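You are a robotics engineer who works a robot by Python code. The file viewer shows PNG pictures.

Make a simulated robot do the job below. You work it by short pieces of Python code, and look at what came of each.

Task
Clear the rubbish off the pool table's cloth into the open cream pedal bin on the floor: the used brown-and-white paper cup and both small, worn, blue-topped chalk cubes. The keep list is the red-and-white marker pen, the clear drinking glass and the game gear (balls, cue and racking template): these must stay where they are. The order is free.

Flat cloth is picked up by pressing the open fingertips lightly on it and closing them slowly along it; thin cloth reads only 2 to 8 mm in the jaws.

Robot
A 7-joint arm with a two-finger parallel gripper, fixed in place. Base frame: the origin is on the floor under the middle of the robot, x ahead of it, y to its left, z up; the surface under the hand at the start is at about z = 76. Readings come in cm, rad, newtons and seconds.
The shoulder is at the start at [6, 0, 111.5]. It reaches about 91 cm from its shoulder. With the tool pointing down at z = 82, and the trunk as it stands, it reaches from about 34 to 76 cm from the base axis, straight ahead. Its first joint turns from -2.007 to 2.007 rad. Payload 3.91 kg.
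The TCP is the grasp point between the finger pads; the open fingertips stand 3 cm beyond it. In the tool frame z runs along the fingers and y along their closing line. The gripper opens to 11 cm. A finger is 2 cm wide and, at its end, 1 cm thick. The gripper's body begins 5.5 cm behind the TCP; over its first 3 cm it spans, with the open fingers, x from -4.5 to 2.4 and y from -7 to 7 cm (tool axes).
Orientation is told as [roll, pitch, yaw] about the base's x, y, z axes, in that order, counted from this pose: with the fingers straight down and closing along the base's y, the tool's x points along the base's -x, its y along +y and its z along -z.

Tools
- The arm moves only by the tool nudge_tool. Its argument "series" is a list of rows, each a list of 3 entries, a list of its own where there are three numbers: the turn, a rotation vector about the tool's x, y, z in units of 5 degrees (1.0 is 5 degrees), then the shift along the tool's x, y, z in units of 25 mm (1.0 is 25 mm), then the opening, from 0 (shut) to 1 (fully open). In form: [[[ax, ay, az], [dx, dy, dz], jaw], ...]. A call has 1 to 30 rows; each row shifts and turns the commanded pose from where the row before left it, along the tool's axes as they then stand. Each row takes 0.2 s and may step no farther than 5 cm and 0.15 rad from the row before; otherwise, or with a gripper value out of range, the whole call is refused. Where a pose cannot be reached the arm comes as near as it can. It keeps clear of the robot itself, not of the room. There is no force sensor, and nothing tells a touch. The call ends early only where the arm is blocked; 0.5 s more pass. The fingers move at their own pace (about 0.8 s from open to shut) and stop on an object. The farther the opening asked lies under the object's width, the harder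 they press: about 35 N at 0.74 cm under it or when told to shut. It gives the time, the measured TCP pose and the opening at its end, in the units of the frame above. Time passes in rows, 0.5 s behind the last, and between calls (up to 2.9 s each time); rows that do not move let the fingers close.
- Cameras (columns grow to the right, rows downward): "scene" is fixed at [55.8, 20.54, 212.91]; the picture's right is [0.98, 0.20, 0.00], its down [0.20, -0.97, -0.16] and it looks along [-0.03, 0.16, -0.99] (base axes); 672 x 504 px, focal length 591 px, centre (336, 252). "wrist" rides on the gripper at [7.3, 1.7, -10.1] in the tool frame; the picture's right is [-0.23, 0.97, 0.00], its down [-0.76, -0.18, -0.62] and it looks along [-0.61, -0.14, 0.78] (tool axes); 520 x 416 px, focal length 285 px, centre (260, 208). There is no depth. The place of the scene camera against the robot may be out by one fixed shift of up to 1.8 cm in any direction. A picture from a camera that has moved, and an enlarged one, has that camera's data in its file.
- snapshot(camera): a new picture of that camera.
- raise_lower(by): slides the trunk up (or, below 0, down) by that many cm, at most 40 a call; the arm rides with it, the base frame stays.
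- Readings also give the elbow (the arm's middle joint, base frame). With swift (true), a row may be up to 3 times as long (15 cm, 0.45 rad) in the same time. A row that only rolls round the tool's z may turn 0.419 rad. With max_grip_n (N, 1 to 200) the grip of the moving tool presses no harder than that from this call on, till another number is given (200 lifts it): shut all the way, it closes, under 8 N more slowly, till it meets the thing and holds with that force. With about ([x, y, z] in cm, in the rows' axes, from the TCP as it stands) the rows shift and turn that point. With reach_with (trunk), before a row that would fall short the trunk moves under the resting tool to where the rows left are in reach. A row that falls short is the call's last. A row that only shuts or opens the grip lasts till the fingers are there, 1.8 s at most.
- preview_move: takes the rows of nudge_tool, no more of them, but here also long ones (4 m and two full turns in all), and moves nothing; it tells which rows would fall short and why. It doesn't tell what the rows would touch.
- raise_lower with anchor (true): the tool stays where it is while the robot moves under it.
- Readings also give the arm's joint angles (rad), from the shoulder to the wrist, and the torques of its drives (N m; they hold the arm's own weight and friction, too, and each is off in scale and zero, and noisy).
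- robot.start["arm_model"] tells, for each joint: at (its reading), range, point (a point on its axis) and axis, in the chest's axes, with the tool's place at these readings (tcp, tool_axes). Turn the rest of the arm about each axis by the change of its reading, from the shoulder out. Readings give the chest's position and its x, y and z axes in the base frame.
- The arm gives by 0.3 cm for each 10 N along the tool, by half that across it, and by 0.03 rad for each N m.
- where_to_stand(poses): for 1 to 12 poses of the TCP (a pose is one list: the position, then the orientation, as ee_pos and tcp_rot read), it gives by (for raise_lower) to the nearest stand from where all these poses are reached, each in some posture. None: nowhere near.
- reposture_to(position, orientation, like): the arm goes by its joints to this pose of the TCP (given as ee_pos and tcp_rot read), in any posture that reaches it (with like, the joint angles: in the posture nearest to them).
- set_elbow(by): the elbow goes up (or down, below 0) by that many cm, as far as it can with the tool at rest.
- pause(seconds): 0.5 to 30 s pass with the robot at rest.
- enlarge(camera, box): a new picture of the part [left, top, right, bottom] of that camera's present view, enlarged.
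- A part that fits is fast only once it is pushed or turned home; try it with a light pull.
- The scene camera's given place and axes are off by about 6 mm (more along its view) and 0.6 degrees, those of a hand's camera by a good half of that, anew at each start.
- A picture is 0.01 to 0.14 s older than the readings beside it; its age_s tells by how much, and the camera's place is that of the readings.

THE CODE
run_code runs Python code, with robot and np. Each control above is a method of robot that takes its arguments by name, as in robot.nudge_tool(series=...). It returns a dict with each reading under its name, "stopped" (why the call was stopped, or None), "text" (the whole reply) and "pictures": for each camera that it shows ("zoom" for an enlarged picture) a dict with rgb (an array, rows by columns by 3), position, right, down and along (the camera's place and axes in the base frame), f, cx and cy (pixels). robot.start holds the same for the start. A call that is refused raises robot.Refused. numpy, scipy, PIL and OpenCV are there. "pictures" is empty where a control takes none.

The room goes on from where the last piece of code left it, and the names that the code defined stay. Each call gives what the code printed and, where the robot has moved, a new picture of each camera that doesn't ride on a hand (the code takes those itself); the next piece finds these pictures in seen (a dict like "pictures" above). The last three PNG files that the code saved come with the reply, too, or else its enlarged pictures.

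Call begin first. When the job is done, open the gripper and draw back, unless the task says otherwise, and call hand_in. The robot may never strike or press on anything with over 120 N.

Request:
begin()

```text
The code runs in /workdir/runs/start0.
time_s: 0.0
ee_pos: [11.34, 41.59, 106.58]
tcp_rot: [0.0, 0.001, 0.001]
width: 11.01
joint angles: [-1.381, 0.365, 0.079, 1.993, -0.04, 0.785, 1.482]
joint torques: [0.39, -16.82, 1.09, -5.69, 0.18, -0.08, 0.09]
elbow: [8.83, 16.93, 146.31]
trunk travel left (down, up): [-70.0, 29.0]
chest position: [0.01, 0.03, 111.45]
chest axes: [[1.0, -0.0002, -0.0001], [0.0002, 1.0, -0.0001], [0.0001, 0.0001, 1.0]]
at 0 s; pictures: scene
```

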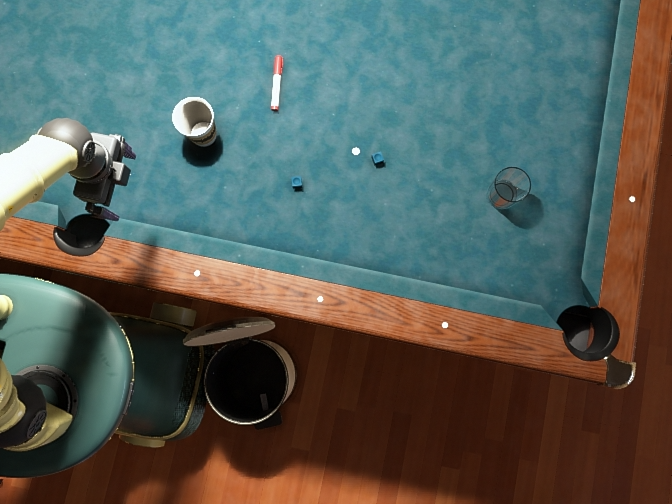

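```python
import json
from PIL import Image
print({k:v for k,v in robot.start.items() if k not in('pictures','text')})
print({k:v for k,v in robot.start['pictures']['scene'].items() if k!='rgb'})
def save(p,n,scale=1):
    im=Image.fromarray(np.asarray(p['rgb']).astype(np.uint8))
    if scale!=1: im=im.resize((int(im.width*scale),int(im.height*scale)),Image.LANCZOS)
    im.save(n)
r=robot.snapshot(camera='wrist'); print(r['text']); w0=r['pictures']['wrist']; save(w0,'w.png',2)
print({k:v for k,v in w0.items() if k!='rgb'})
z=robot.enlarge(camera='scene',box=[150,40,410,235]); z1=z['pictures']['zoom']; save(z1,'z1.png')
print({k:v for k,v in z1.items() if k!='rgb'}, z1['rgb'].shape)
z=robot.enlarge(camera='scene',box=[130,280,350,445]); z2=z['pictures']['zoom']; save(z2,'z2.png')
```

```text
{'stopped': None, 'time_s': 0.0, 'ee_pos': [11.34, 41.59, 106.58], 'tcp_rot': [0.0, 0.001, 0.001], 'width': 11.01, 'joint angles': [-1.381, 0.365, 0.079, 1.993, -0.04, 0.785, 1.482], 'joint torques': [0.39, -16.82, 1.09, -5.69, 0.18, -0.08, 0.09], 'elbow': [8.83, 16.93, 146.31], 'trunk travel left (down, up)': [-70.0, 29.0], 'chest position': [0.01, 0.03, 111.45], 'chest axes': [[1.0, -0.0002, -0.0001], [0.0002, 1.0, -0.0001], [0.0001, 0.0001, 1.0]], 'arm_model': {'at': [-1.38038, 0.36477, 0.07854, 1.99317, -0.03979, 0.78487, 1.48231], 'range': [[-1.95477, 1.95477], [-0.31416, 2.70526], [-2.56563, 2.56563], [0.03491, 2.56563], [-2.86234, 2.86234], [-2.00713, 2.00713], [-3.00197, 3.00197]], 'point': [[5.99, -0.01, -9.98], [5.99, -0.01, 0.02], [6.78, 4.07, 10.91], [8.98, 17.08, 34.98], [9.99, 26.73, 30.58], [11.32, 41.64, 15.6], [11.32, 41.64, 8.6]], 'axis': [[0.0001, 0.0001, -1.0], [-0.9819, 0.1892, -0.0001], [0.0674, 0.3502, 0.9342], [-0.9928, 0.1167, 0.0279], [0.0629, 0.7041, -0.7073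], [-0.9961, 0.0887, -0.0002], [0.0002, 0.0002, -1.0]], 'slides': [False, False, False, False, False, False, False], 'tcp': [11.33, 41.65, -4.9], 'tool_axes': [[-1.0, 0.0003, -0.0002], [0.0003, 1.0, 0.0002], [0.0002, 0.0002, -1.0]]}}
{'position': array([ 55.8 ,  20.54, 212.91]), 'right': array([0.9792, 0.2031, 0.    ]), 'down': array([ 0.2004, -0.9662, -0.1624]), 'along': array([-0.033 ,  0.159 , -0.9867]), 'f': 591.0, 'cx': 336.0, 'cy': 252.0, 'age_s': 0.024}
taken
{'position': array([  4.03,  43.33, 116.57]), 'right': array([0.2276, 0.9737, 0.0015]), 'down': array([ 0.7615, -0.1789,  0.623 ]), 'along': array([ 0.607 , -0.1406, -0.7822]), 'f': 285.4, 'cx': 260.0, 'cy': 208.0, 'age_s': 0.026}
{'position': array([ 55.8 ,  20.54, 212.91]), 'right': array([0.9792, 0.2031, 0.    ]), 'down': array([ 0.2004, -0.9662, -0.1624]), 'along': array([-0.033 ,  0.159 , -0.9867]), 'f': 1527.5, 'cx': 480.7, 'cy': 547.9, 'age_s': 0.024} (504, 672, 3)
at 0 s; pictures: w.png, z1.png, z2.png
```

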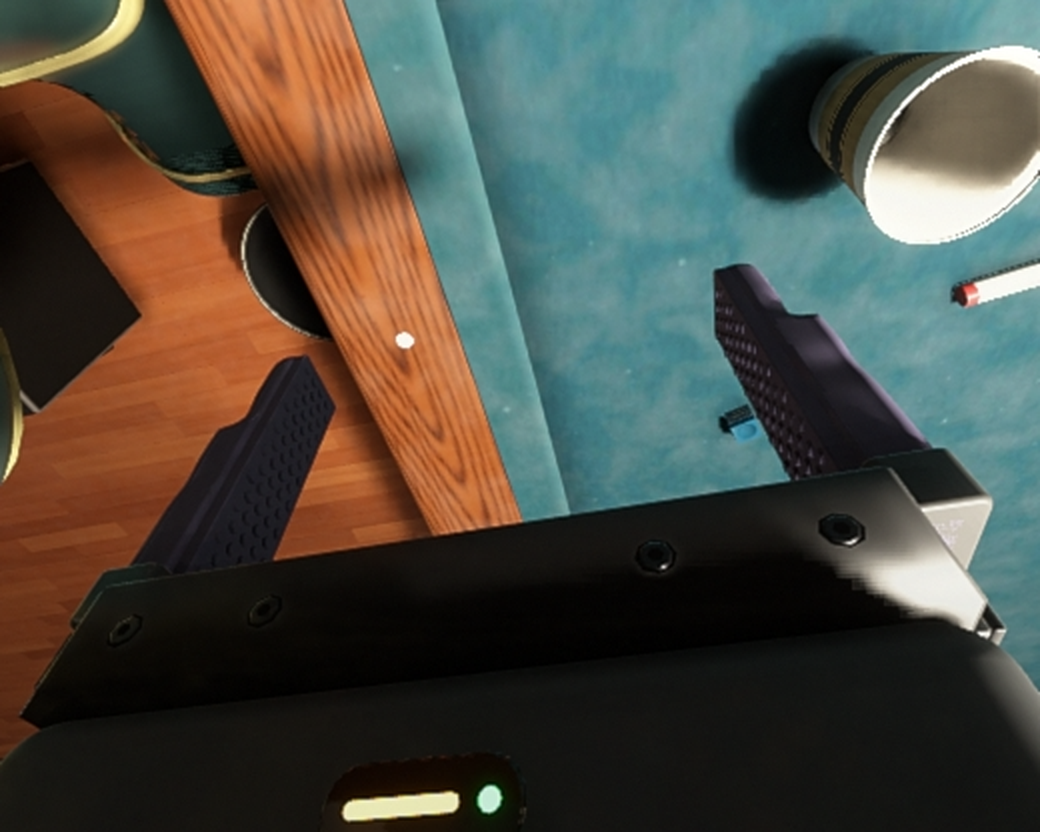

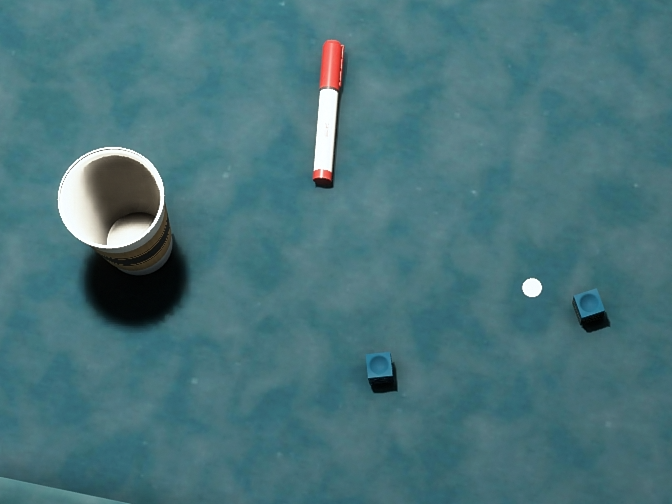

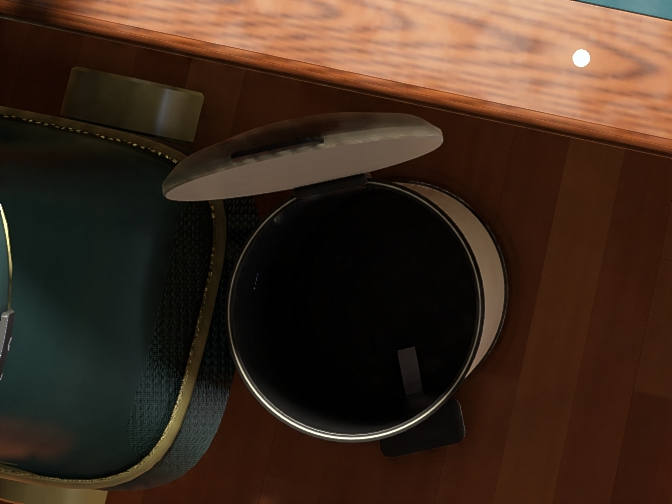

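```python
from scipy.spatial.transform import Rotation as Rot
def ray(p,u,v):
    d=np.array(p['along'])+np.array(p['right'])*(u-p['cx'])/p['f']+np.array(p['down'])*(v-p['cy'])/p['f']
    return np.array(p['position'],float),d/np.linalg.norm(d)
def onz(p,u,v,z):
    o,d=ray(p,u,v); return o+d*(z-o[2])/d[2]
def proj(p,X):
    d=np.array(X,float)-p['position']; zz=d@p['along']
    return np.array([p['cx']+p['f']*(d@p['right'])/zz,p['cy']+p['f']*(d@p['down'])/zz])
def tri(*obs):
    A=np.zeros((3,3));b=np.zeros(3);L=[]
    for p,u,v in obs:
        o,d=ray(p,u,v);M=np.eye(3)-np.outer(d,d);A+=M;b+=M@o;L.append((M,o))
    X=np.linalg.solve(A,b); return X,[round(float(np.linalg.norm(M@(X-o))),2) for M,o in L]
np.set_printoptions(precision=2,suppress=True)
s0=robot.start['pictures']['scene']
print('chalk1',onz(z1,379,365,78.2),'chalk2',onz(z1,589,303,78.2))
print('tri chalk1',tri((z1,379,365),(w0,745/2,431/2)))
print('tri diamond',tri((s0,197,273),(w0,404/2,340/2)))
print('cup base',onz(z1,139,243,76))
for z in (85,87,89,91): print('cup rim',onz(z1,111,198,z),np.linalg.norm(onz(z1,58,198,z)-onz(z1,164,198,z)), onz(w0,965/2,143/2,z))
print('marker',onz(z1,332,42,77),onz(z1,322,180,77))
print('glass',onz(s0,505,193,76))
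for u,v in [(0,218),(197,273),(320,299),(445,325),(600,384),(250,245),(250,262),(250,310)]: print((u,v),onz(s0,u,v,80))
for z in (0,20,25,30,35,40): print('bin',onz(z2,356,311,z),np.linalg.norm(onz(z2,228,311,z)-onz(z2,484,311,z)))
print('bin base right',onz(z2,509,290,0))
for z in (45,50,55,60): print('lid',onz(z2,163,190,z),onz(z2,442,135,z),onz(z2,290,125,z))
z=robot.enlarge(camera='scene',box=[160,85,240,165]); z3=z['pictures']['zoom']; save(z3,'z3.png')
z=robot.enlarge(camera='scene',box=[280,130,400,210]); z4=z['pictures']['zoom']; save(z4,'z4.png')
im=z2['rgb'].astype(float)/255; Image.fromarray((im**0.45*255).astype(np.uint8)).save('g.png')
```

```text
chalk1 [38.78 56.91 78.2 ] chalk2 [56.4  66.58 78.2 ]
tri chalk1 (array([38.99, 55.75, 79.42]), [0.8, 0.8])
tri diamond (array([22.15, 30.77, 82.32]), [0.12, 0.12])
cup base [13.9 64.5 76. ]
cup rim [13.24 65.15 85.  ] 9.348722385703224 [16.33 63.93 85.  ]
cup rim [13.91 64.46 87.  ] 9.20254581802747 [15.55 62.63 87.  ]
cup rim [14.57 63.76 89.  ] 9.05636925035171 [14.77 61.32 89.  ]
cup rim [15.24 63.06 91.  ] 8.91019268267595 [13.99 60.01 91.  ]
marker [27.44 87.44 77.  ] [29.55 73.7  77.  ]
glass [87.82 64.77 76.  ]
(0, 218) [-25.96  34.02  80.  ]
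(197, 273) [21.49 30.84 80.  ]
(320, 299) [50.01 30.73 80.  ]
(445, 325) [78.55 30.72 80.  ]
(600, 384) [114.16  24.95  80.  ]
(250, 245) [31.79 39.56 80.  ]
(250, 262) [32.68 35.73 80.  ]
(250, 310) [35.14 25.13 80.  ]
bin [27.23  3.06  0.  ] 29.53229632955972
bin [29.92  4.7  20.  ] 26.758138579377977
bin [30.59  5.11 25.  ] 26.06459914183254
bin [31.26  5.52 30.  ] 25.371059704287102
bin [31.93  5.93 35.  ] 24.677520266741674
bin [32.6   6.34 40.  ] 23.983980829196238
bin base right [44.01  8.96  0.  ]
lid [13.42 13.75 45.  ] [37.44 23.86 45.  ] [23.47 21.91 45.  ]
lid [14.68 13.95 50.  ] [37.99 23.77 50.  ] [24.43 21.87 50.  ]
lid [15.95 14.16 55.  ] [38.53 23.67 55.  ] [25.4  21.82 55.  ]
lid [17.21 14.36 60.  ] [39.08 23.57 60.  ] [26.36 21.78 60.  ]
at 0 s; pictures: z3.png, z4.png, g.png
```

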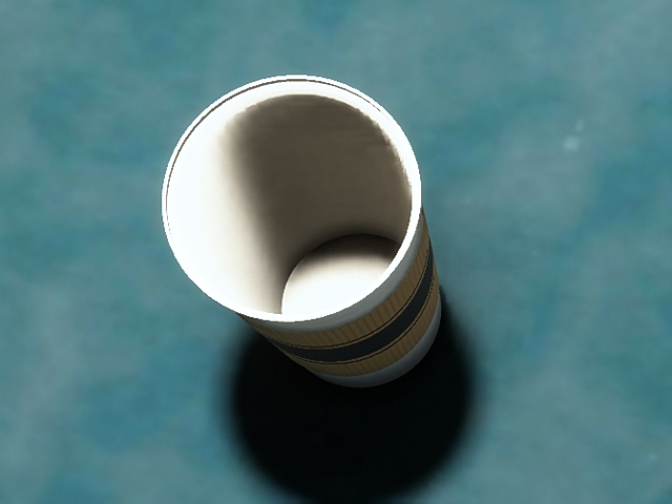

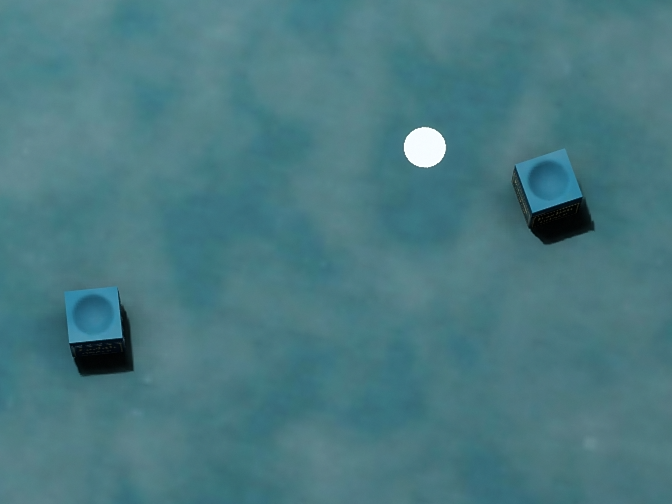

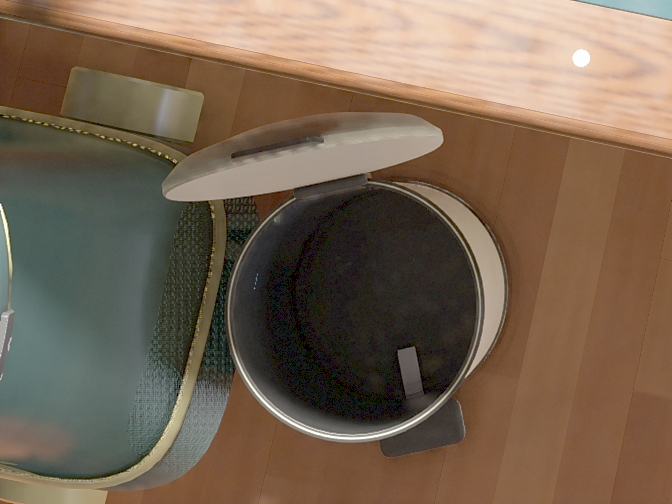

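```python
R0=np.diag([-1.,1,-1])
def Rof(rpy): return Rot.from_euler('xyz',rpy).as_matrix()@R0
def rpyof(R): return Rot.from_matrix(R@R0.T).as_euler('xyz')
st=dict(robot.start); JAW=1.0
def upd(r,show=True):
    global st
    if 'ee_pos' in r: st=r
    if show: print('pos',r['ee_pos'],'rot',r['tcp_rot'],'w',r['width'],'stop',r['stopped'],'\n  q',r['joint angles'],'elbow',r['elbow'],'chest',r['chest position'],'tq',r['joint torques'])
    return r
def rows_to(p0,Ra,p1,Rb,jaw,step=3.0,astep=0.1):
    p0=np.array(p0,float);p1=np.array(p1,float)
    rv=Rot.from_matrix(Ra.T@Rb).as_rotvec()
    n=int(max(1,np.ceil(np.linalg.norm(p1-p0)/step),np.ceil(np.linalg.norm(rv)/astep)))
    rows=[];R=Ra.copy()
    for i in range(n):
        d=R.T@(p1-p0)/n
        rows.append([list(map(float,rv/n/np.radians(5))),list(map(float,d/2.5)),float(jaw)])
        R=R@Rot.from_rotvec(rv/n).as_matrix()
    return rows
def plan(wps,step=3.0,astep=0.1,jaw=None):
    p=np.array(st['ee_pos']);R=Rof(st['tcp_rot']);rows=[]
    for q,rpy in wps:
        Rb=R if rpy is None else Rof(rpy)
        rows+=rows_to(p,R,q,Rb,JAW if jaw is None else jaw,step,astep);p=np.array(q,float);R=Rb
    return rows
def go(p,rpy=None,step=3.0,astep=0.1,**kw):
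    rows=plan([(p,rpy)],step,astep)
    for i in range(0,len(rows),30):
        r=upd(robot.nudge_tool(series=rows[i:i+30],**kw))
        if r['stopped']: print(r['text']);break
    return r
def prev(wps):
    r=robot.preview_move(series=plan(wps,4.9,0.145)[:30]); print(r['text']); return r
def grip(j,**kw):
    global JAW
    JAW=j
    return upd(robot.nudge_tool(series=[[[0,0,0],[0,0,0],j]]*2,**kw))
def wrist(n='w.png',sc=2):
    p=robot.snapshot(camera='wrist')['pictures']['wrist']; save(p,n,sc); return p
for z in (80,90,100): print('disc',onz(s0,133,375,z),onz(s0,30,275,z),onz(s0,30,477,z))
print('base front',onz(s0,203,385,25))
for P in ([14,64,86,0,0,0],[39,57,79,0,0,0],[56.4,66.6,79,0,0,0],[32,5,50,0,0,0],[32,5,40,0,0,0],[33,4,60,0,0,0]):
    print(P,robot.where_to_stand(poses=[P])['text'])
prev([([14,55,106],[0,0,0])])
prev([([30,57,100],[0,0,0]),([56.4,66.6,90],[0,0,0]),([56.4,66.6,79],[0,0,0])])
```

```text
disc [13.13  5.97 80.  ] [-15.43  22.71  80.  ] [ -2.98 -19.26  80.  ]
disc [16.34  7.07 90.  ] [-10.07  22.55  90.  ] [  1.44 -16.27  90.  ]
disc [ 19.55   8.16 100.  ] [ -4.71  22.39 100.  ] [  5.87 -13.27 100.  ]
base front [17.55  1.42 25.  ]
[14, 64, 86, 0, 0, 0] by: 0.0
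[39, 57, 79, 0, 0, 0] by: -10.0
[56.4, 66.6, 79, 0, 0, 0] by: None
[32, 5, 50, 0, 0, 0] by: 0.0
[32, 5, 40, 0, 0, 0] by: -10.0
[33, 4, 60, 0, 0, 0] by: 0.0
every row is in reach
would fall short: row 10, 11, 12, 13 (row 10: the arm is stretched; short by 4.2 cm and 0.0 rad; no clear posture reaches the last pose from here; with reach_with the robot looks for a place from which the rows are in reach)
at 0 s; pictures: scene
```

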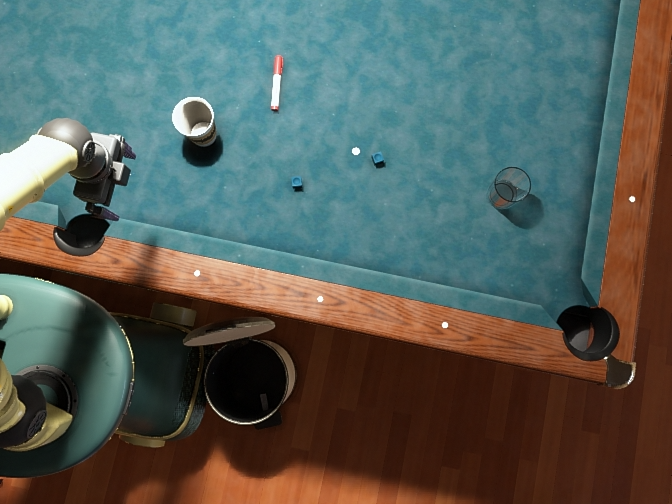

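```python
go([2,60,106],[0,0,0]); w1=wrist('w1.png')
go([14,63,106],[0,0,0]); w2=wrist('w2.png')
```

```text
pos [2.31, 60.01, 106.04] rot [-0.001, 0.001, 0.001] w 11.01 stop None 
  q [-1.59, 0.794, 0.084, 1.206, -0.066, 1.147, 1.677] elbow [4.88, 30.25, 136.27] chest [0.02, 0.02, 111.45] tq [0.6, -25.56, 1.56, -6.72, 0.25, -0.15, 0.03]
pos [13.61, 63.13, 106.06] rot [-0.001, 0.002, 0.001] w 11.01 stop None 
  q [-1.415, 0.902, 0.08, 0.981, -0.065, 1.26, 1.485] elbow [10.91, 32.51, 132.63] chest [-0.0, 0.04, 111.45] tq [0.28, -27.04, 1.0, -6.81, 0.12, -0.09, 0.12]
at 3 s; pictures: scene, w1.png, w2.png
```

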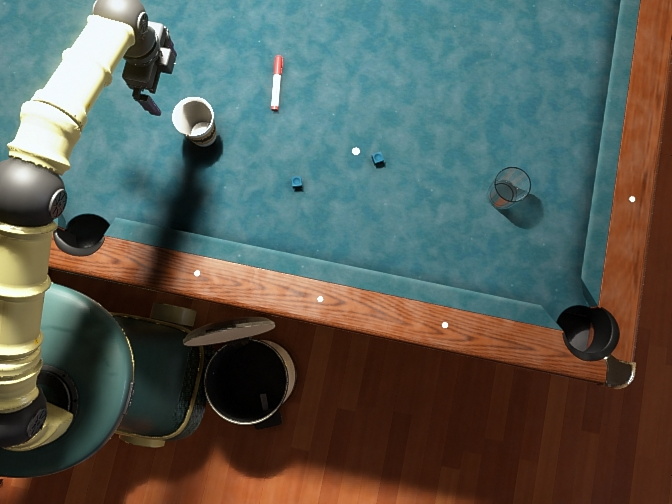

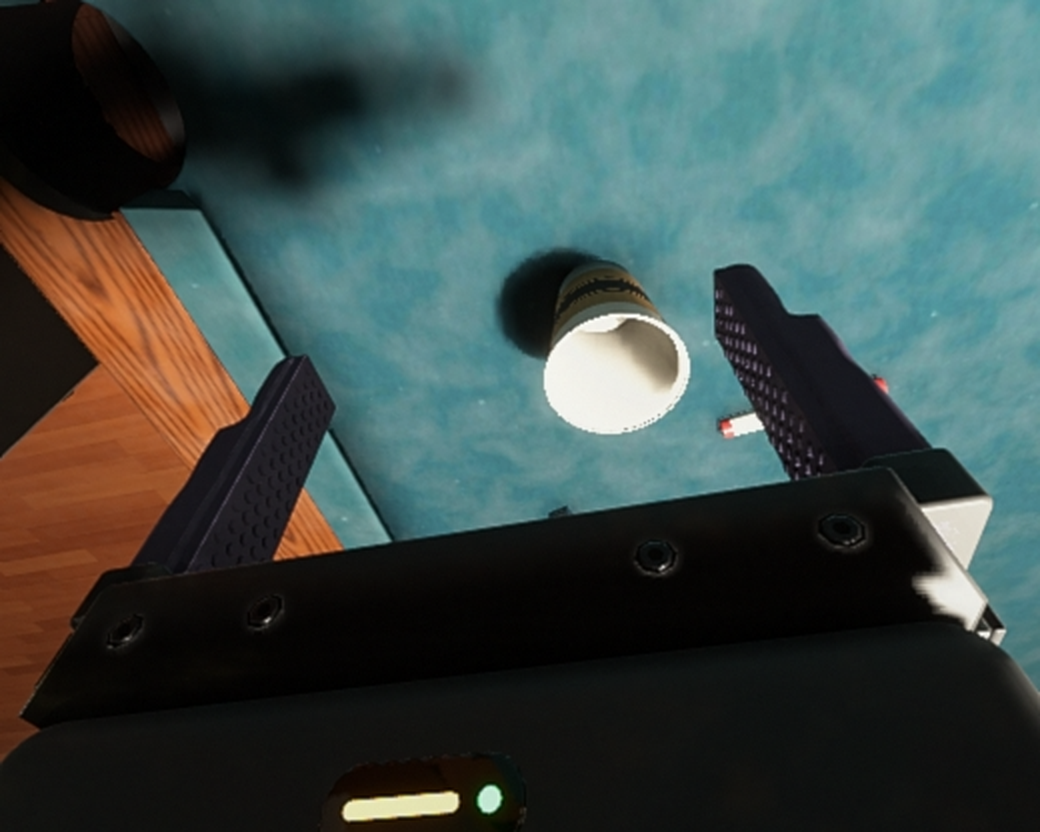

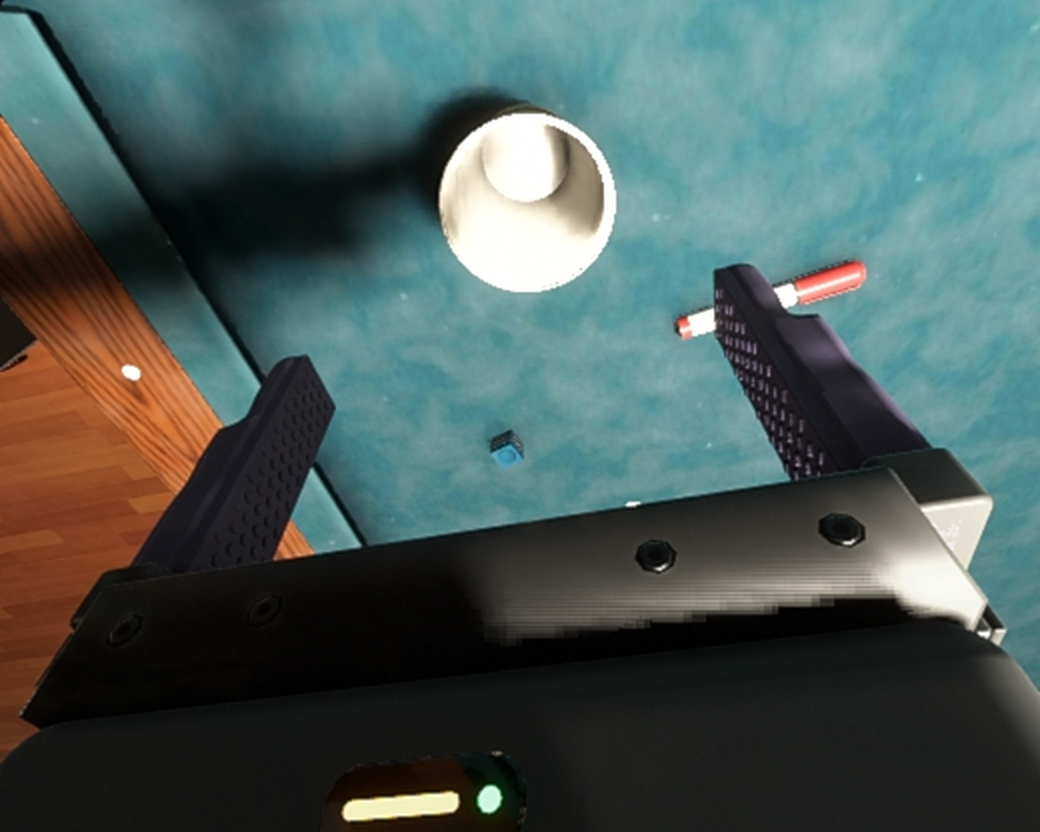

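```python
import cv2
from scipy.optimize import least_squares
def rimpts(p,seed,thr=170):
    g=np.asarray(p['rgb']).min(axis=2)
    m=(g>thr).astype(np.uint8)
    m=cv2.morphologyEx(m,cv2.MORPH_CLOSE,np.ones((3,3),np.uint8))
    cs,_=cv2.findContours(m,cv2.RETR_EXTERNAL,cv2.CHAIN_APPROX_NONE)
    c=max(cs,key=cv2.contourArea); h=cv2.convexHull(c)[:,0,:].astype(float)+0.5
    return h
obs=[(w1,rimpts(w1,None)),(w2,rimpts(w2,None))]
def res(x,obs):
    out=[]
    for p,h in obs:
        for u,v in h: out.append(np.linalg.norm(onz(p,u,v,x[2])[:2]-x[:2])-x[3])
    return out
f=least_squares(res,[14,63,88,4.5],args=(obs,),loss='soft_l1',f_scale=0.1); print(f.x,np.std(f.fun))
f=least_squares(res,[14,63,88,4.5],args=(obs+[(w0,rimpts(w0,None))],),loss='soft_l1',f_scale=0.1); print(f.x,np.std(f.fun))
print('marker end',tri((w0,962/2,295/2),(w1,724/2,429/2),(w2,683/2,327/2)))
print('chalk1',tri((w0,745/2,431/2),(w2,508/2,456/2)), onz(w2,508/2,456/2,78.2),onz(w0,745/2,431/2,78.2))
print('diamond',tri((w0,404/2,340/2),(w2,131/2,372/2)))
print('speck',tri((w0,682/2,262/2),(w1,481/2,402/2),(w2,404/2,296/2)))
print('cup bottom',onz(w2,525/2,158/2,76.7))
```

```text
[16.45 62.91 86.43  4.57] 0.02907962718426402
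[16.35 62.92 86.58  4.54] 0.04011842723701231
marker end (array([31.68, 72.25, 76.09]), [0.07, 0.06, 0.05])
chalk1 (array([41.  , 55.6 , 77.23]), [0.09, 0.09]) [40.26 55.81 78.2 ] [39.97 55.29 78.2 ]
diamond (array([23.76, 29.87, 79.63]), [0.11, 0.11])
speck (array([24.3 , 51.28, 75.4 ]), [0.07, 0.04, 0.1])
cup bottom [16.3  62.82 76.7 ]
at 3 s; pictures: none, as the robot has not moved
```

```python
prev([([36,54,100],[0,0,0]),([46,30,104],[0,0.1,0]),([47,4,98],[0,0.4,0])])
go([36,54,100],[0,0,0]); w3=wrist('w3.png')
go([46,30,104],[0,0.1,0])
go([47,4,98],[0,0.4,0]); w4=wrist('w4.png')
```

```text
every row is in reach
pos [36.18, 53.96, 99.72] rot [0.0, 0.001, 0.001] w 11.01 stop None 
  q [-1.023, 0.908, 0.073, 1.182, -0.066, 1.054, 1.101] elbow [22.96, 28.34, 132.41] chest [0.01, 0.04, 111.45] tq [0.0, -26.9, 1.15, -6.04, 0.1, -0.14, 0.12]
pos [45.97, 29.68, 104.46] rot [0.002, 0.092, -0.002] w 11.01 stop None 
  q [-0.545, 0.592, 0.106, 1.667, -0.003, 0.956, 0.641] elbow [27.12, 13.07, 141.28] chest [0.05, 0.03, 111.45] tq [0.59, -20.86, 1.33, -6.27, 0.26, 0.11, 0.02]
pos [46.78, 4.34, 98.08] rot [0.001, 0.403, -0.001] w 11.01 stop None 
  q [-0.042, 0.679, 0.065, 1.819, 0.0, 1.049, 0.103] elbow [33.4, 1.4, 139.21] chest [0.03, 0.02, 111.45] tq [-0.06, -20.63, 1.6, -4.63, 0.34, 0.36, 0.11]
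at 12 s; pictures: scene, w3.png, w4.png
```

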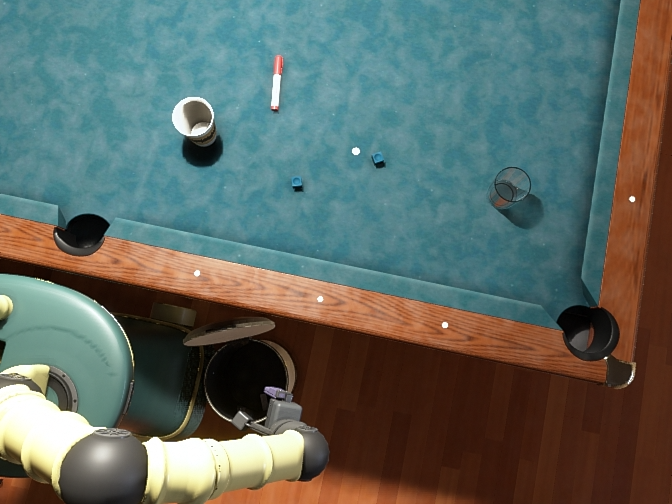

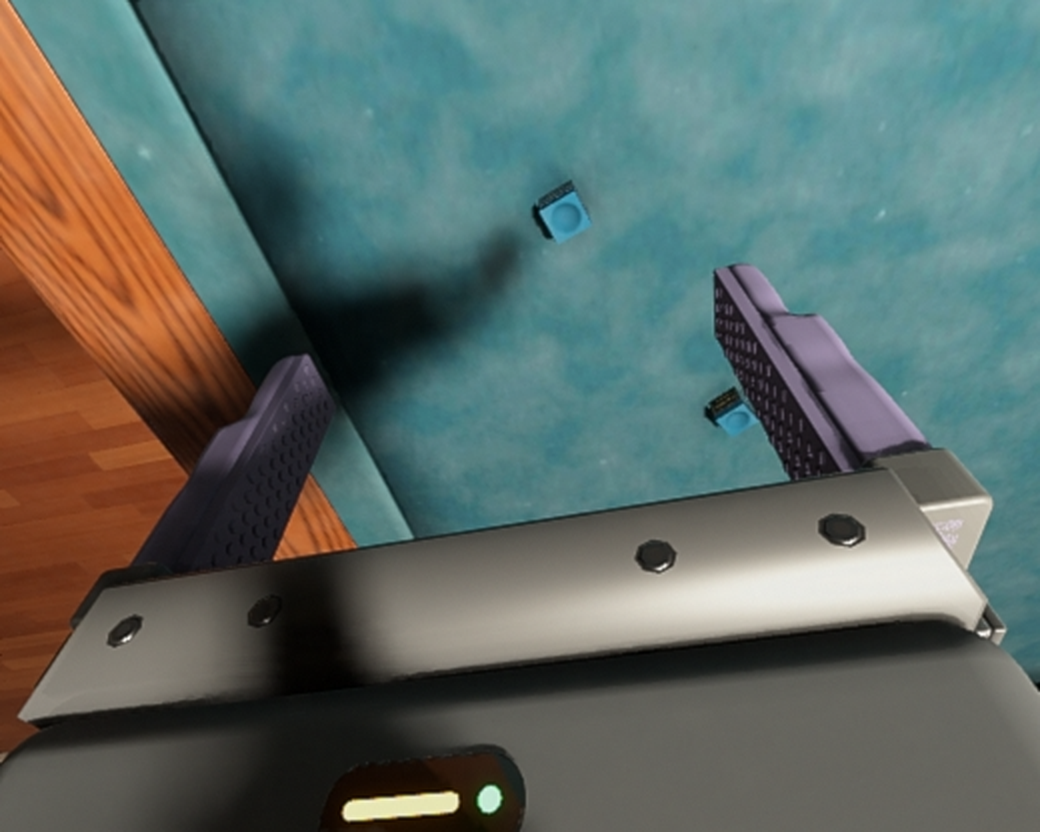

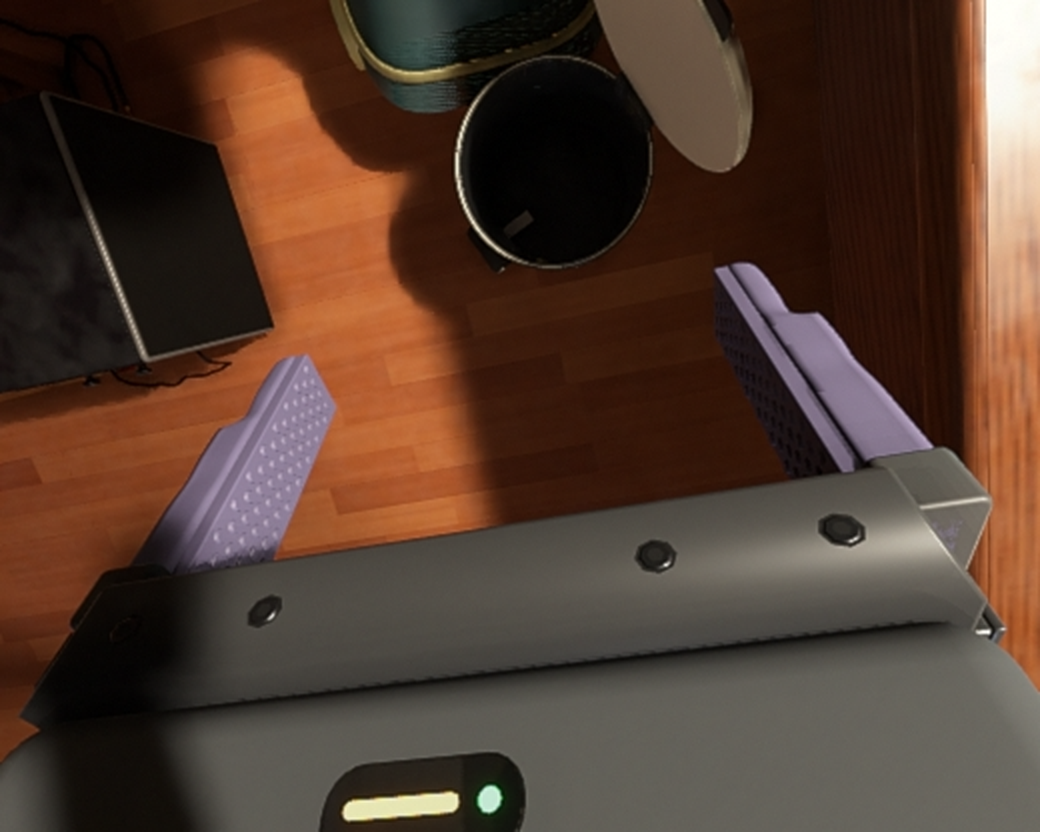

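```python
print('chalk1',tri((w0,745/2,431/2),(w2,508/2,456/2),(w3,566/2,216/2)))
print('chalk2',onz(w3,736/2,419/2,77.5))
print('box',onz(w4,272/2,327/2,0),onz(w4,218/2,146/2,0))
prev([([48,-8,88],[0,0.45,0]),([42,2,72],[0,0.35,0])])
go([48,-8,88],[0,0.45,0]); w5=wrist('w5.png')
go([42,2,72],[0,0.35,0]); w6=wrist('w6.png')
```

```text
chalk1 (array([40.46, 55.6 , 77.72]), [0.16, 0.21, 0.15])
chalk2 [57.69 65.04 77.5 ]
box [ 45.5 -55.4   0. ] [ 11.6  -54.53   0.  ]
every row is in reach
pos [47.74, -7.94, 87.64] rot [-0.001, 0.453, -0.005] w 11.01 stop None 
  q [0.155, 0.929, -0.002, 1.721, -0.08, 0.941, -0.091] elbow [38.74, -5.28, 131.95] chest [-0.0, 0.03, 111.45] tq [0.25, -23.35, 0.81, -3.64, 0.21, 0.39, 0.07]
pos [42.39, 1.69, 71.99] rot [0.003, 0.347, 0.006] w 11.01 stop None 
  q [-0.019, 1.201, 0.028, 1.874, -0.031, 0.412, 0.058] elbow [43.78, 0.61, 122.27] chest [0.03, 0.03, 111.45] tq [-0.14, -23.95, 1.35, -1.07, 0.27, 0.33, 0.09]
at 16 s; pictures: scene, w5.png, w6.png
```

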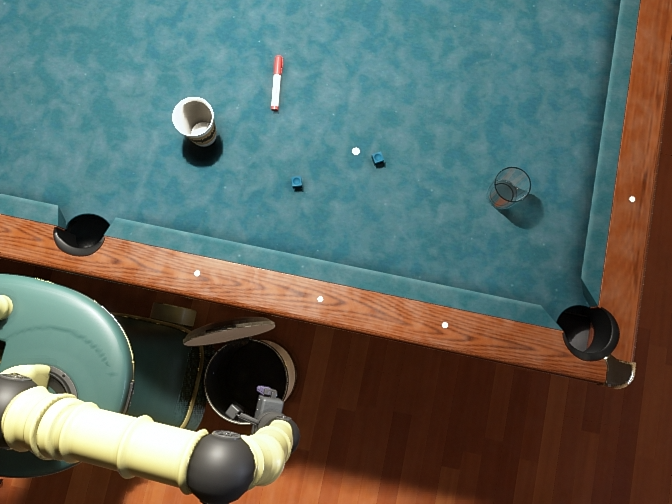

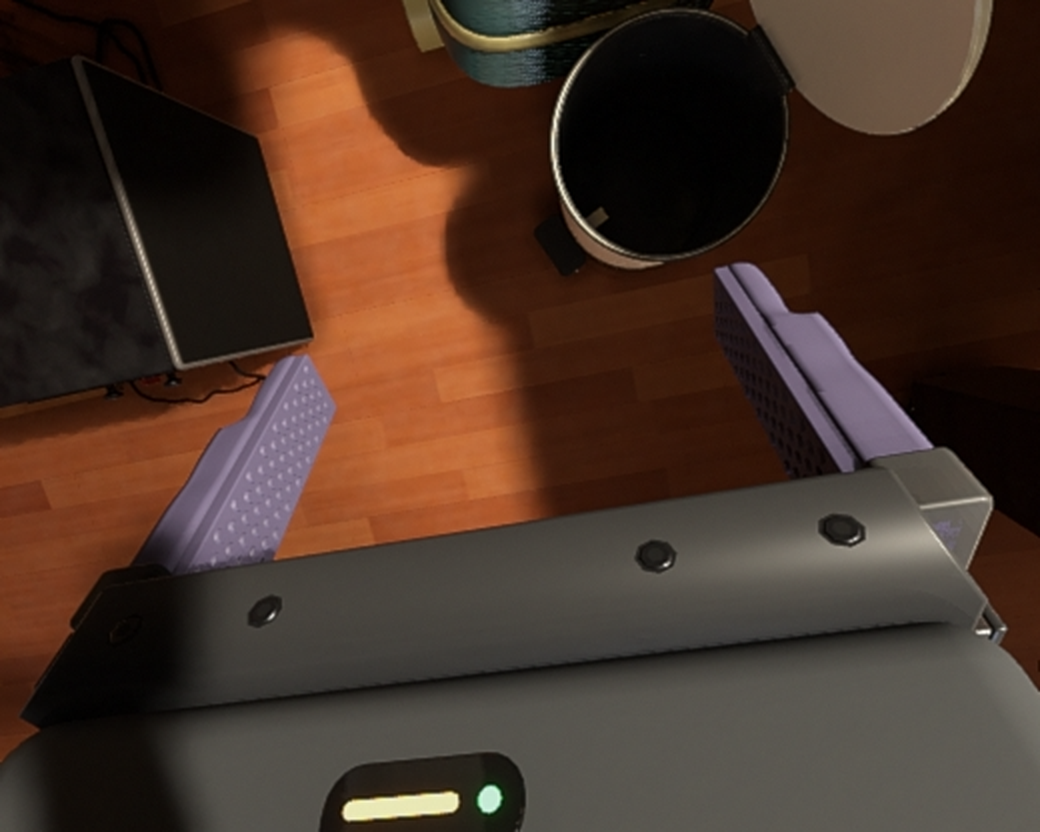

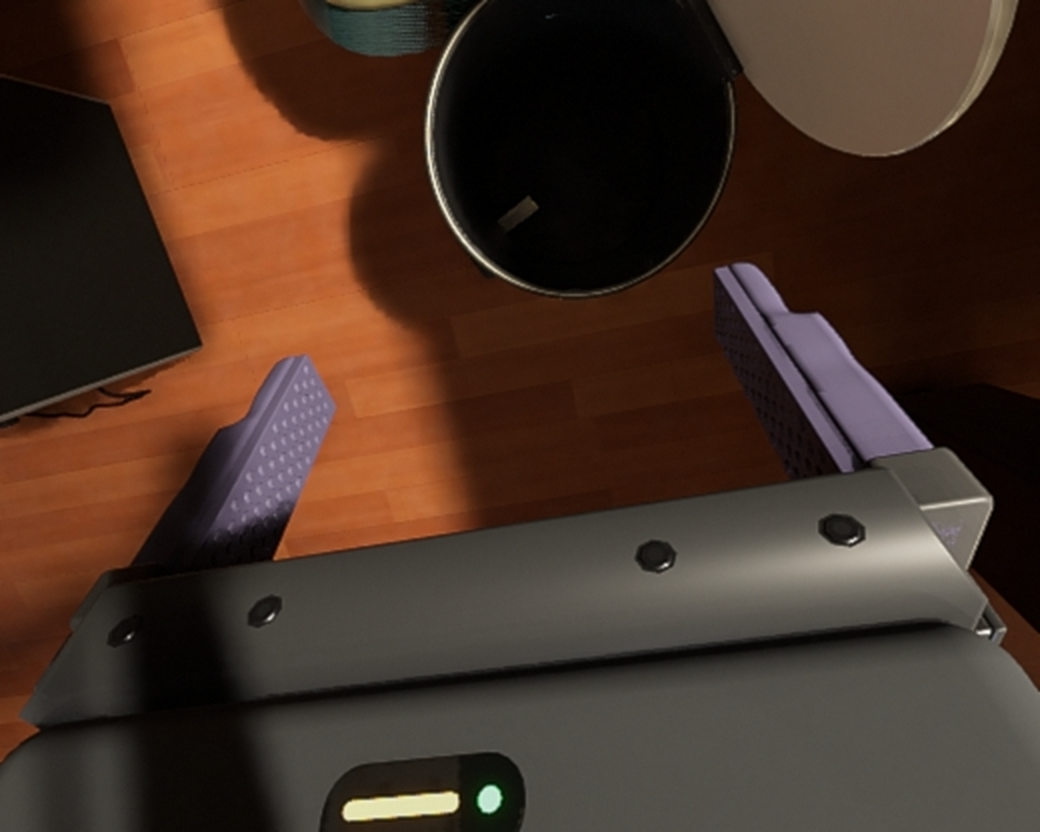

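```python
H=lambda L:np.array(L)/2
ob=[(w4,H([(456,165),(552,57),(652,150),(550,267),(478,100),(480,232),(620,235)])),
    (w5,H([(553,145),(680,10),(788,120),(665,260),(585,55),(585,228),(750,220)])),
    (w6,H([(427,130),(575,297),(734,120),(460,25),(470,250),(690,240)]))]
f=least_squares(res,[34,4,35,12],args=(ob,)); print(f.x,np.std(f.fun)); BIN=f.x
print('lid',tri((w4,725/2,171/2),(w5,885/2,134/2),(w6,878/2,156/2)))
print('hinge',tri((w5,792/2,88/2),(w6,740/2,73/2)))
for P in ([34,3,45,0,0,0],[34,3,40,0,0,0],[34,3,36,0,0,0]):
    print(P); prev([([36,2,62],[0,0,0]),(P[:3],P[3:])]); print(robot.where_to_stand(poses=[P])['text'])
```

```text
[33.51  5.43 33.89 12.02] 0.09229488465131212
lid (array([39.1 , 23.38, 41.73]), [0.19, 0.82, 0.64])
hinge (array([31.52, 18.15, 33.87]), [0.07, 0.07])
[34, 3, 45, 0, 0, 0]
every row is in reach
by: 0.0
[34, 3, 40, 0, 0, 0]
would fall short: row 8 (row 8: the arm would meet the robot's body; short by 1.0 cm and 0.0 rad; the last pose is in reach with the trunk moved by -5.0 cm; with reach_with the robot looks for a place from which the rows are in reach)
by: -10.0
[34, 3, 36, 0, 0, 0]
would fall short: row 8, 9 (row 8: the arm would meet the robot's body; short by 0.5 cm and 0.0 rad; the last pose is in reach with the trunk moved by -5.0 cm; with reach_with the robot looks for a place from which the rows are in reach)
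by: -10.0
at 16 s; pictures: scene
```

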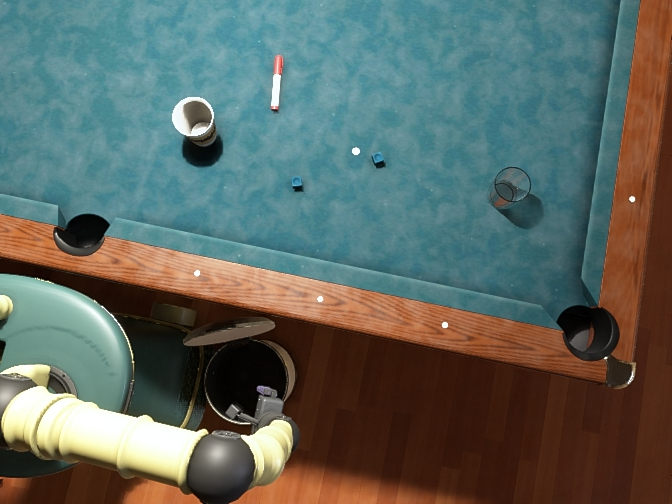

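```python
for P in ([34,4.5,40,0,0.15,0],[34,4.5,36,0,0.2,0],[34,4.5,32,0,0.25,0]):
    print(P); prev([([36,3,62],P[3:]),(P[:3],P[3:])])
go([46,4,100],[0,0.1,0])
go([40,35,103],[0,0,0])
go([16.4,62.9,98],[0,0,0]); w7=wrist('w7.png')
```

```text
[34, 4.5, 40, 0, 0.15, 0]
would fall short: row 8 (row 8: the arm would meet the robot's body; short by 0.8 cm and 0.0 rad; the last pose is in reach with the trunk moved by -5.0 cm; with reach_with the robot looks for a place from which the rows are in reach)
[34, 4.5, 36, 0, 0.2, 0]
would fall short: row 8, 9 (row 8: the arm would meet the robot's body; short by 0.5 cm and 0.0 rad; the last pose is in reach with the trunk moved by -5.0 cm; with reach_with the robot looks for a place from which the rows are in reach)
[34, 4.5, 32, 0, 0.25, 0]
would fall short: row 8, 9, 10 (row 8: the arm would meet the robot's body; short by 0.4 cm and 0.0 rad; the last pose is in reach with the trunk moved by -10.0 cm; with reach_with the robot looks for a place from which the rows are in reach)
pos [45.7, 4.2, 99.82] rot [-0.005, 0.099, 0.0] w 11.01 stop None 
  q [-0.084, 0.485, 0.028, 2.066, -0.012, 0.688, 0.117] elbow [27.7, 1.93, 144.03] chest [0.05, 0.03, 111.44] tq [0.24, -18.36, 0.9, -4.47, 0.21, 0.15, 0.11]
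pos [40.33, 35.13, 103.27] rot [-0.002, 0.006, -0.003] w 11.01 stop None 
  q [-0.759, 0.56, 0.052, 1.765, -0.033, 0.822, 0.829] elbow [23.21, 16.54, 142.32] chest [0.02, 0.02, 111.45] tq [0.94, -20.97, 1.35, -5.7, 0.28, -0.12, 0.02]
pos [16.47, 62.54, 97.93] rot [-0.002, -0.004, -0.005] w 11.01 stop None 
  q [-1.393, 0.977, 0.037, 1.093, -0.038, 1.072, 1.435] elbow [12.12, 33.98, 130.09] chest [0.01, 0.02, 111.45] tq [0.67, -27.18, 1.36, -6.51, 0.25, -0.11, 0.02]
at 24 s; pictures: scene, w7.png
```

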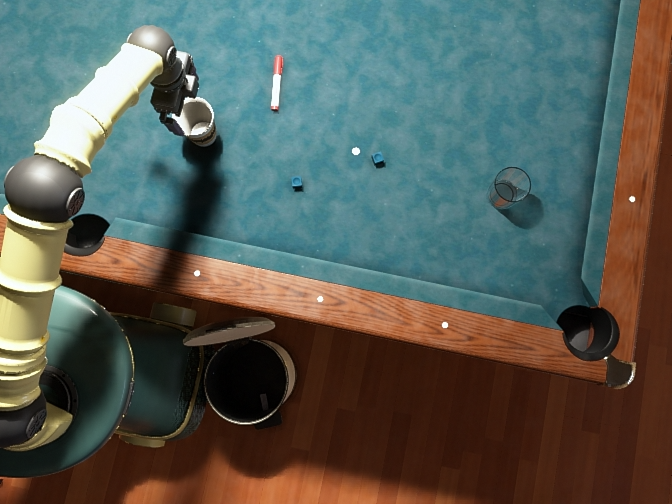

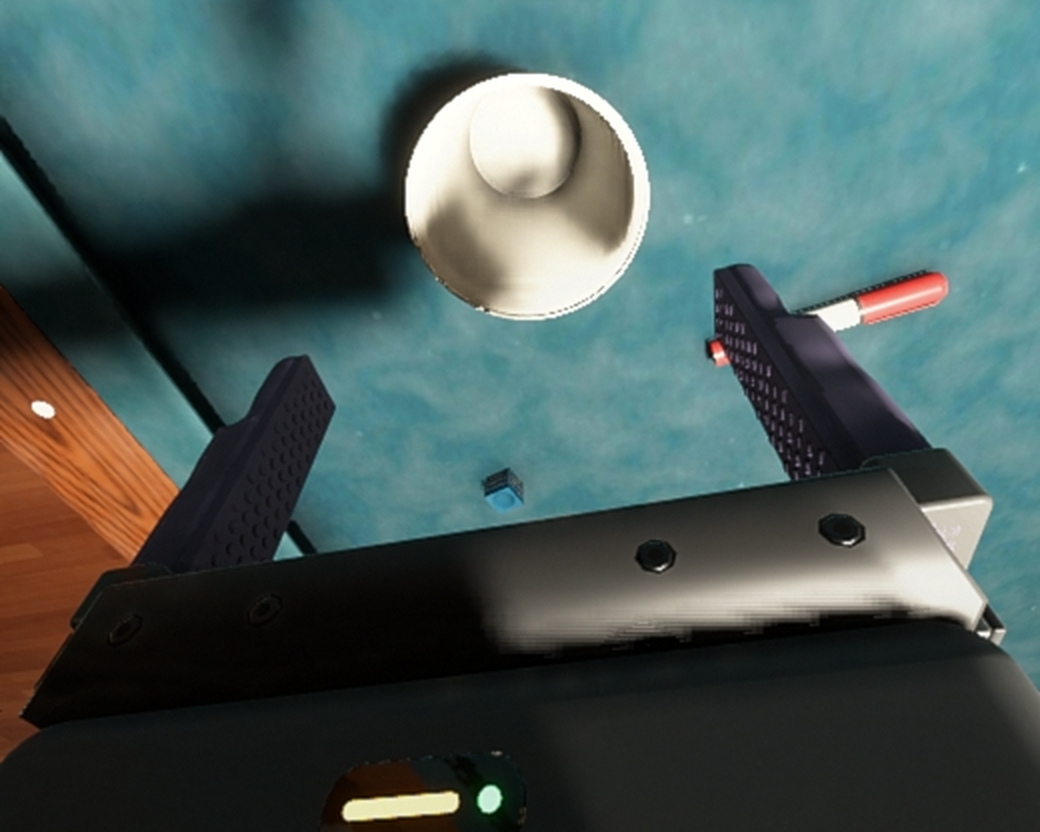

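```python
obs.append((w7,rimpts(w7,None)))
f=least_squares(res,[14,63,88,4.5],args=(obs,),loss='soft_l1',f_scale=0.1); print(f.x,np.std(f.fun))
go([16.4,62.9,91],[0,0,0],step=1.5); w8=wrist('w8.png')
f=least_squares(res,[14,63,88,4.5],args=(obs+[(w8,rimpts(w8,None))],),loss='soft_l1',f_scale=0.1); print(f.x,np.std(f.fun))
def toolpt(v): return np.array(st['ee_pos'])+Rof(st['tcp_rot'])@np.array(v,float)
for v in ([1,5.5,3],[-1,5.5,3],[1,-5.5,3],[-1,-5.5,3],[0,0,0]): print(v,2*proj(w8,toolpt(v)))
prev([([16.4,62.9,84.5],[0,0,0])])
```

```text
[16.31 62.92 86.61  4.53] 0.05421972839971222
pos [16.06, 63.1, 91.15] rot [0.008, 0.001, 0.006] w 11.01 stop None 
  q [-1.395, 1.084, 0.037, 1.093, -0.038, 0.958, 1.428] elbow [12.69, 35.73, 126.52] chest [0.01, 0.05, 111.45] tq [0.35, -28.5, 1.22, -6.15, 0.17, -0.17, 0.07]
[16.28 62.92 86.64  4.53] 0.06152983678177042
[1, 5.5, 3] [735.1  246.34]
[-1, 5.5, 3] [734.96 319.91]
[1, -5.5, 3] [303.8  338.37]
[-1, -5.5, 3] [336.09 397.89]
[0, 0, 0] [516.05 398.88]
every row is in reach
at 25 s; pictures: scene, w8.png
```

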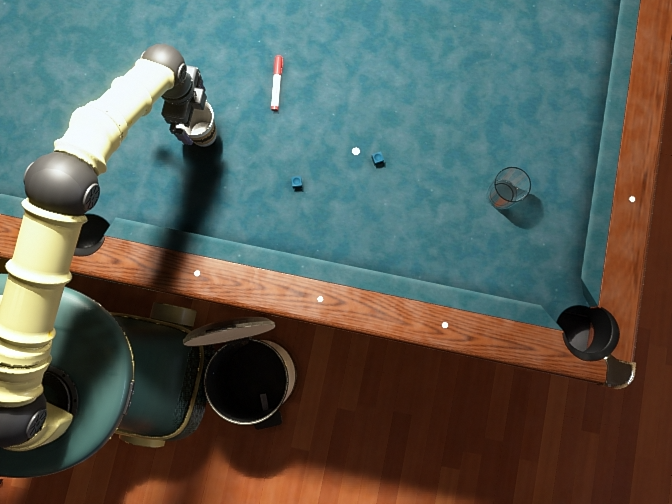

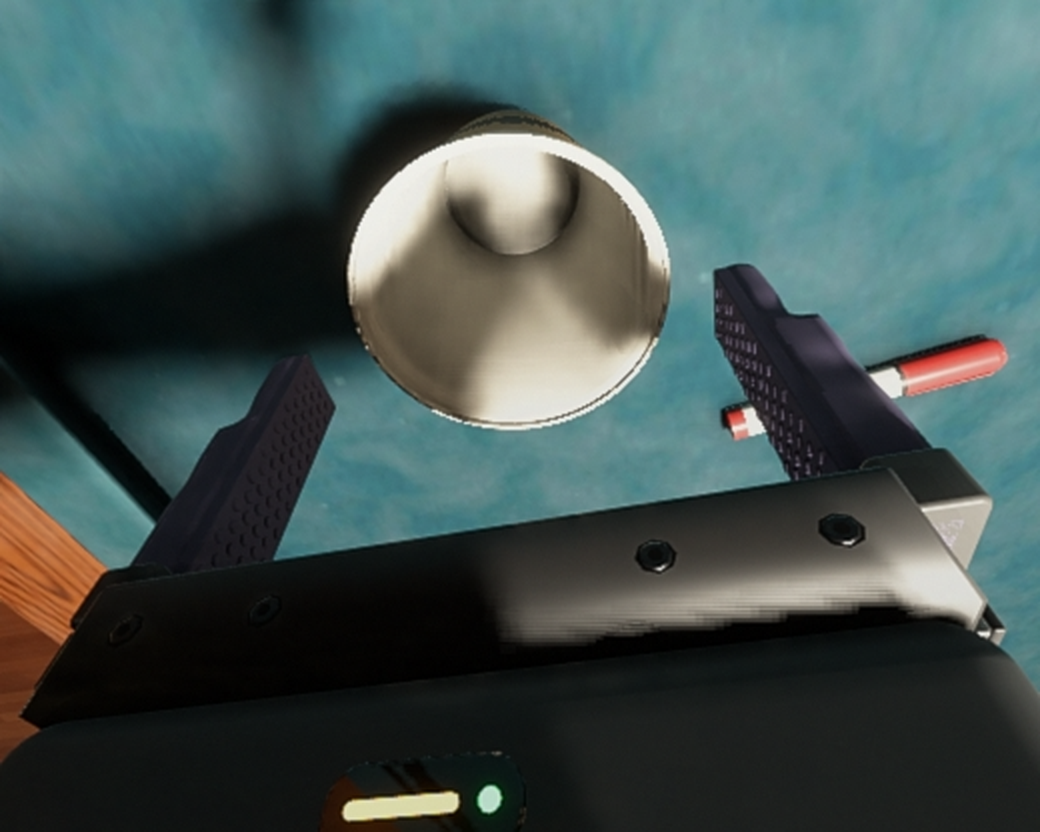

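```python
go([16.3,62.85,88.5],[0,0,0],step=1.0)
go([16.3,62.85,85.3],[0,0,0],step=1.0); wrist('w1.png')
grip(0.7,max_grip_n=8); upd(robot.pause(seconds=1.0)); w9=wrist('w2.png')
```

```text
pos [16.38, 62.94, 88.53] rot [-0.002, 0.0, -0.002] w 11.01 stop None 
  q [-1.395, 1.126, 0.031, 1.093, -0.038, 0.925, 1.433] elbow [12.46, 36.14, 124.57] chest [0.01, 0.03, 111.45] tq [0.16, -28.45, 0.99, -5.92, 0.22, -0.13, 0.12]
pos [16.42, 62.68, 85.19] rot [-0.002, 0.0, -0.004] w 11.01 stop None 
  q [-1.382, 1.178, 0.054, 1.089, -0.066, 0.876, 1.449] elbow [12.7, 36.57, 122.87] chest [0.08, -0.07, 111.33] tq [0.35, -28.61, 1.1, -5.6, 0.21, -0.13, 0.09]
pos [16.51, 62.81, 85.34] rot [0.001, 0.002, -0.001] w 8.37 stop None 
  q [-1.379, 1.178, 0.056, 1.089, -0.065, 0.874, 1.443] elbow [12.8, 36.76, 123.12] chest [0.07, -0.09, 111.33] tq [0.48, -27.99, 1.6, -5.96, 0.28, -0.23, 0.02]
pos [16.49, 62.82, 85.34] rot [0.002, -0.008, 0.002] w 7.93 stop None 
  q [-1.384, 1.176, 0.051, 1.093, -0.068, 0.871, 1.449] elbow [12.66, 36.78, 122.85] chest [0.07, -0.08, 111.33] tq [0.36, -27.31, 1.26, -6.19, 0.2, 0.01, 0.05]
at 31 s; pictures: scene, w1.png, w2.png
```

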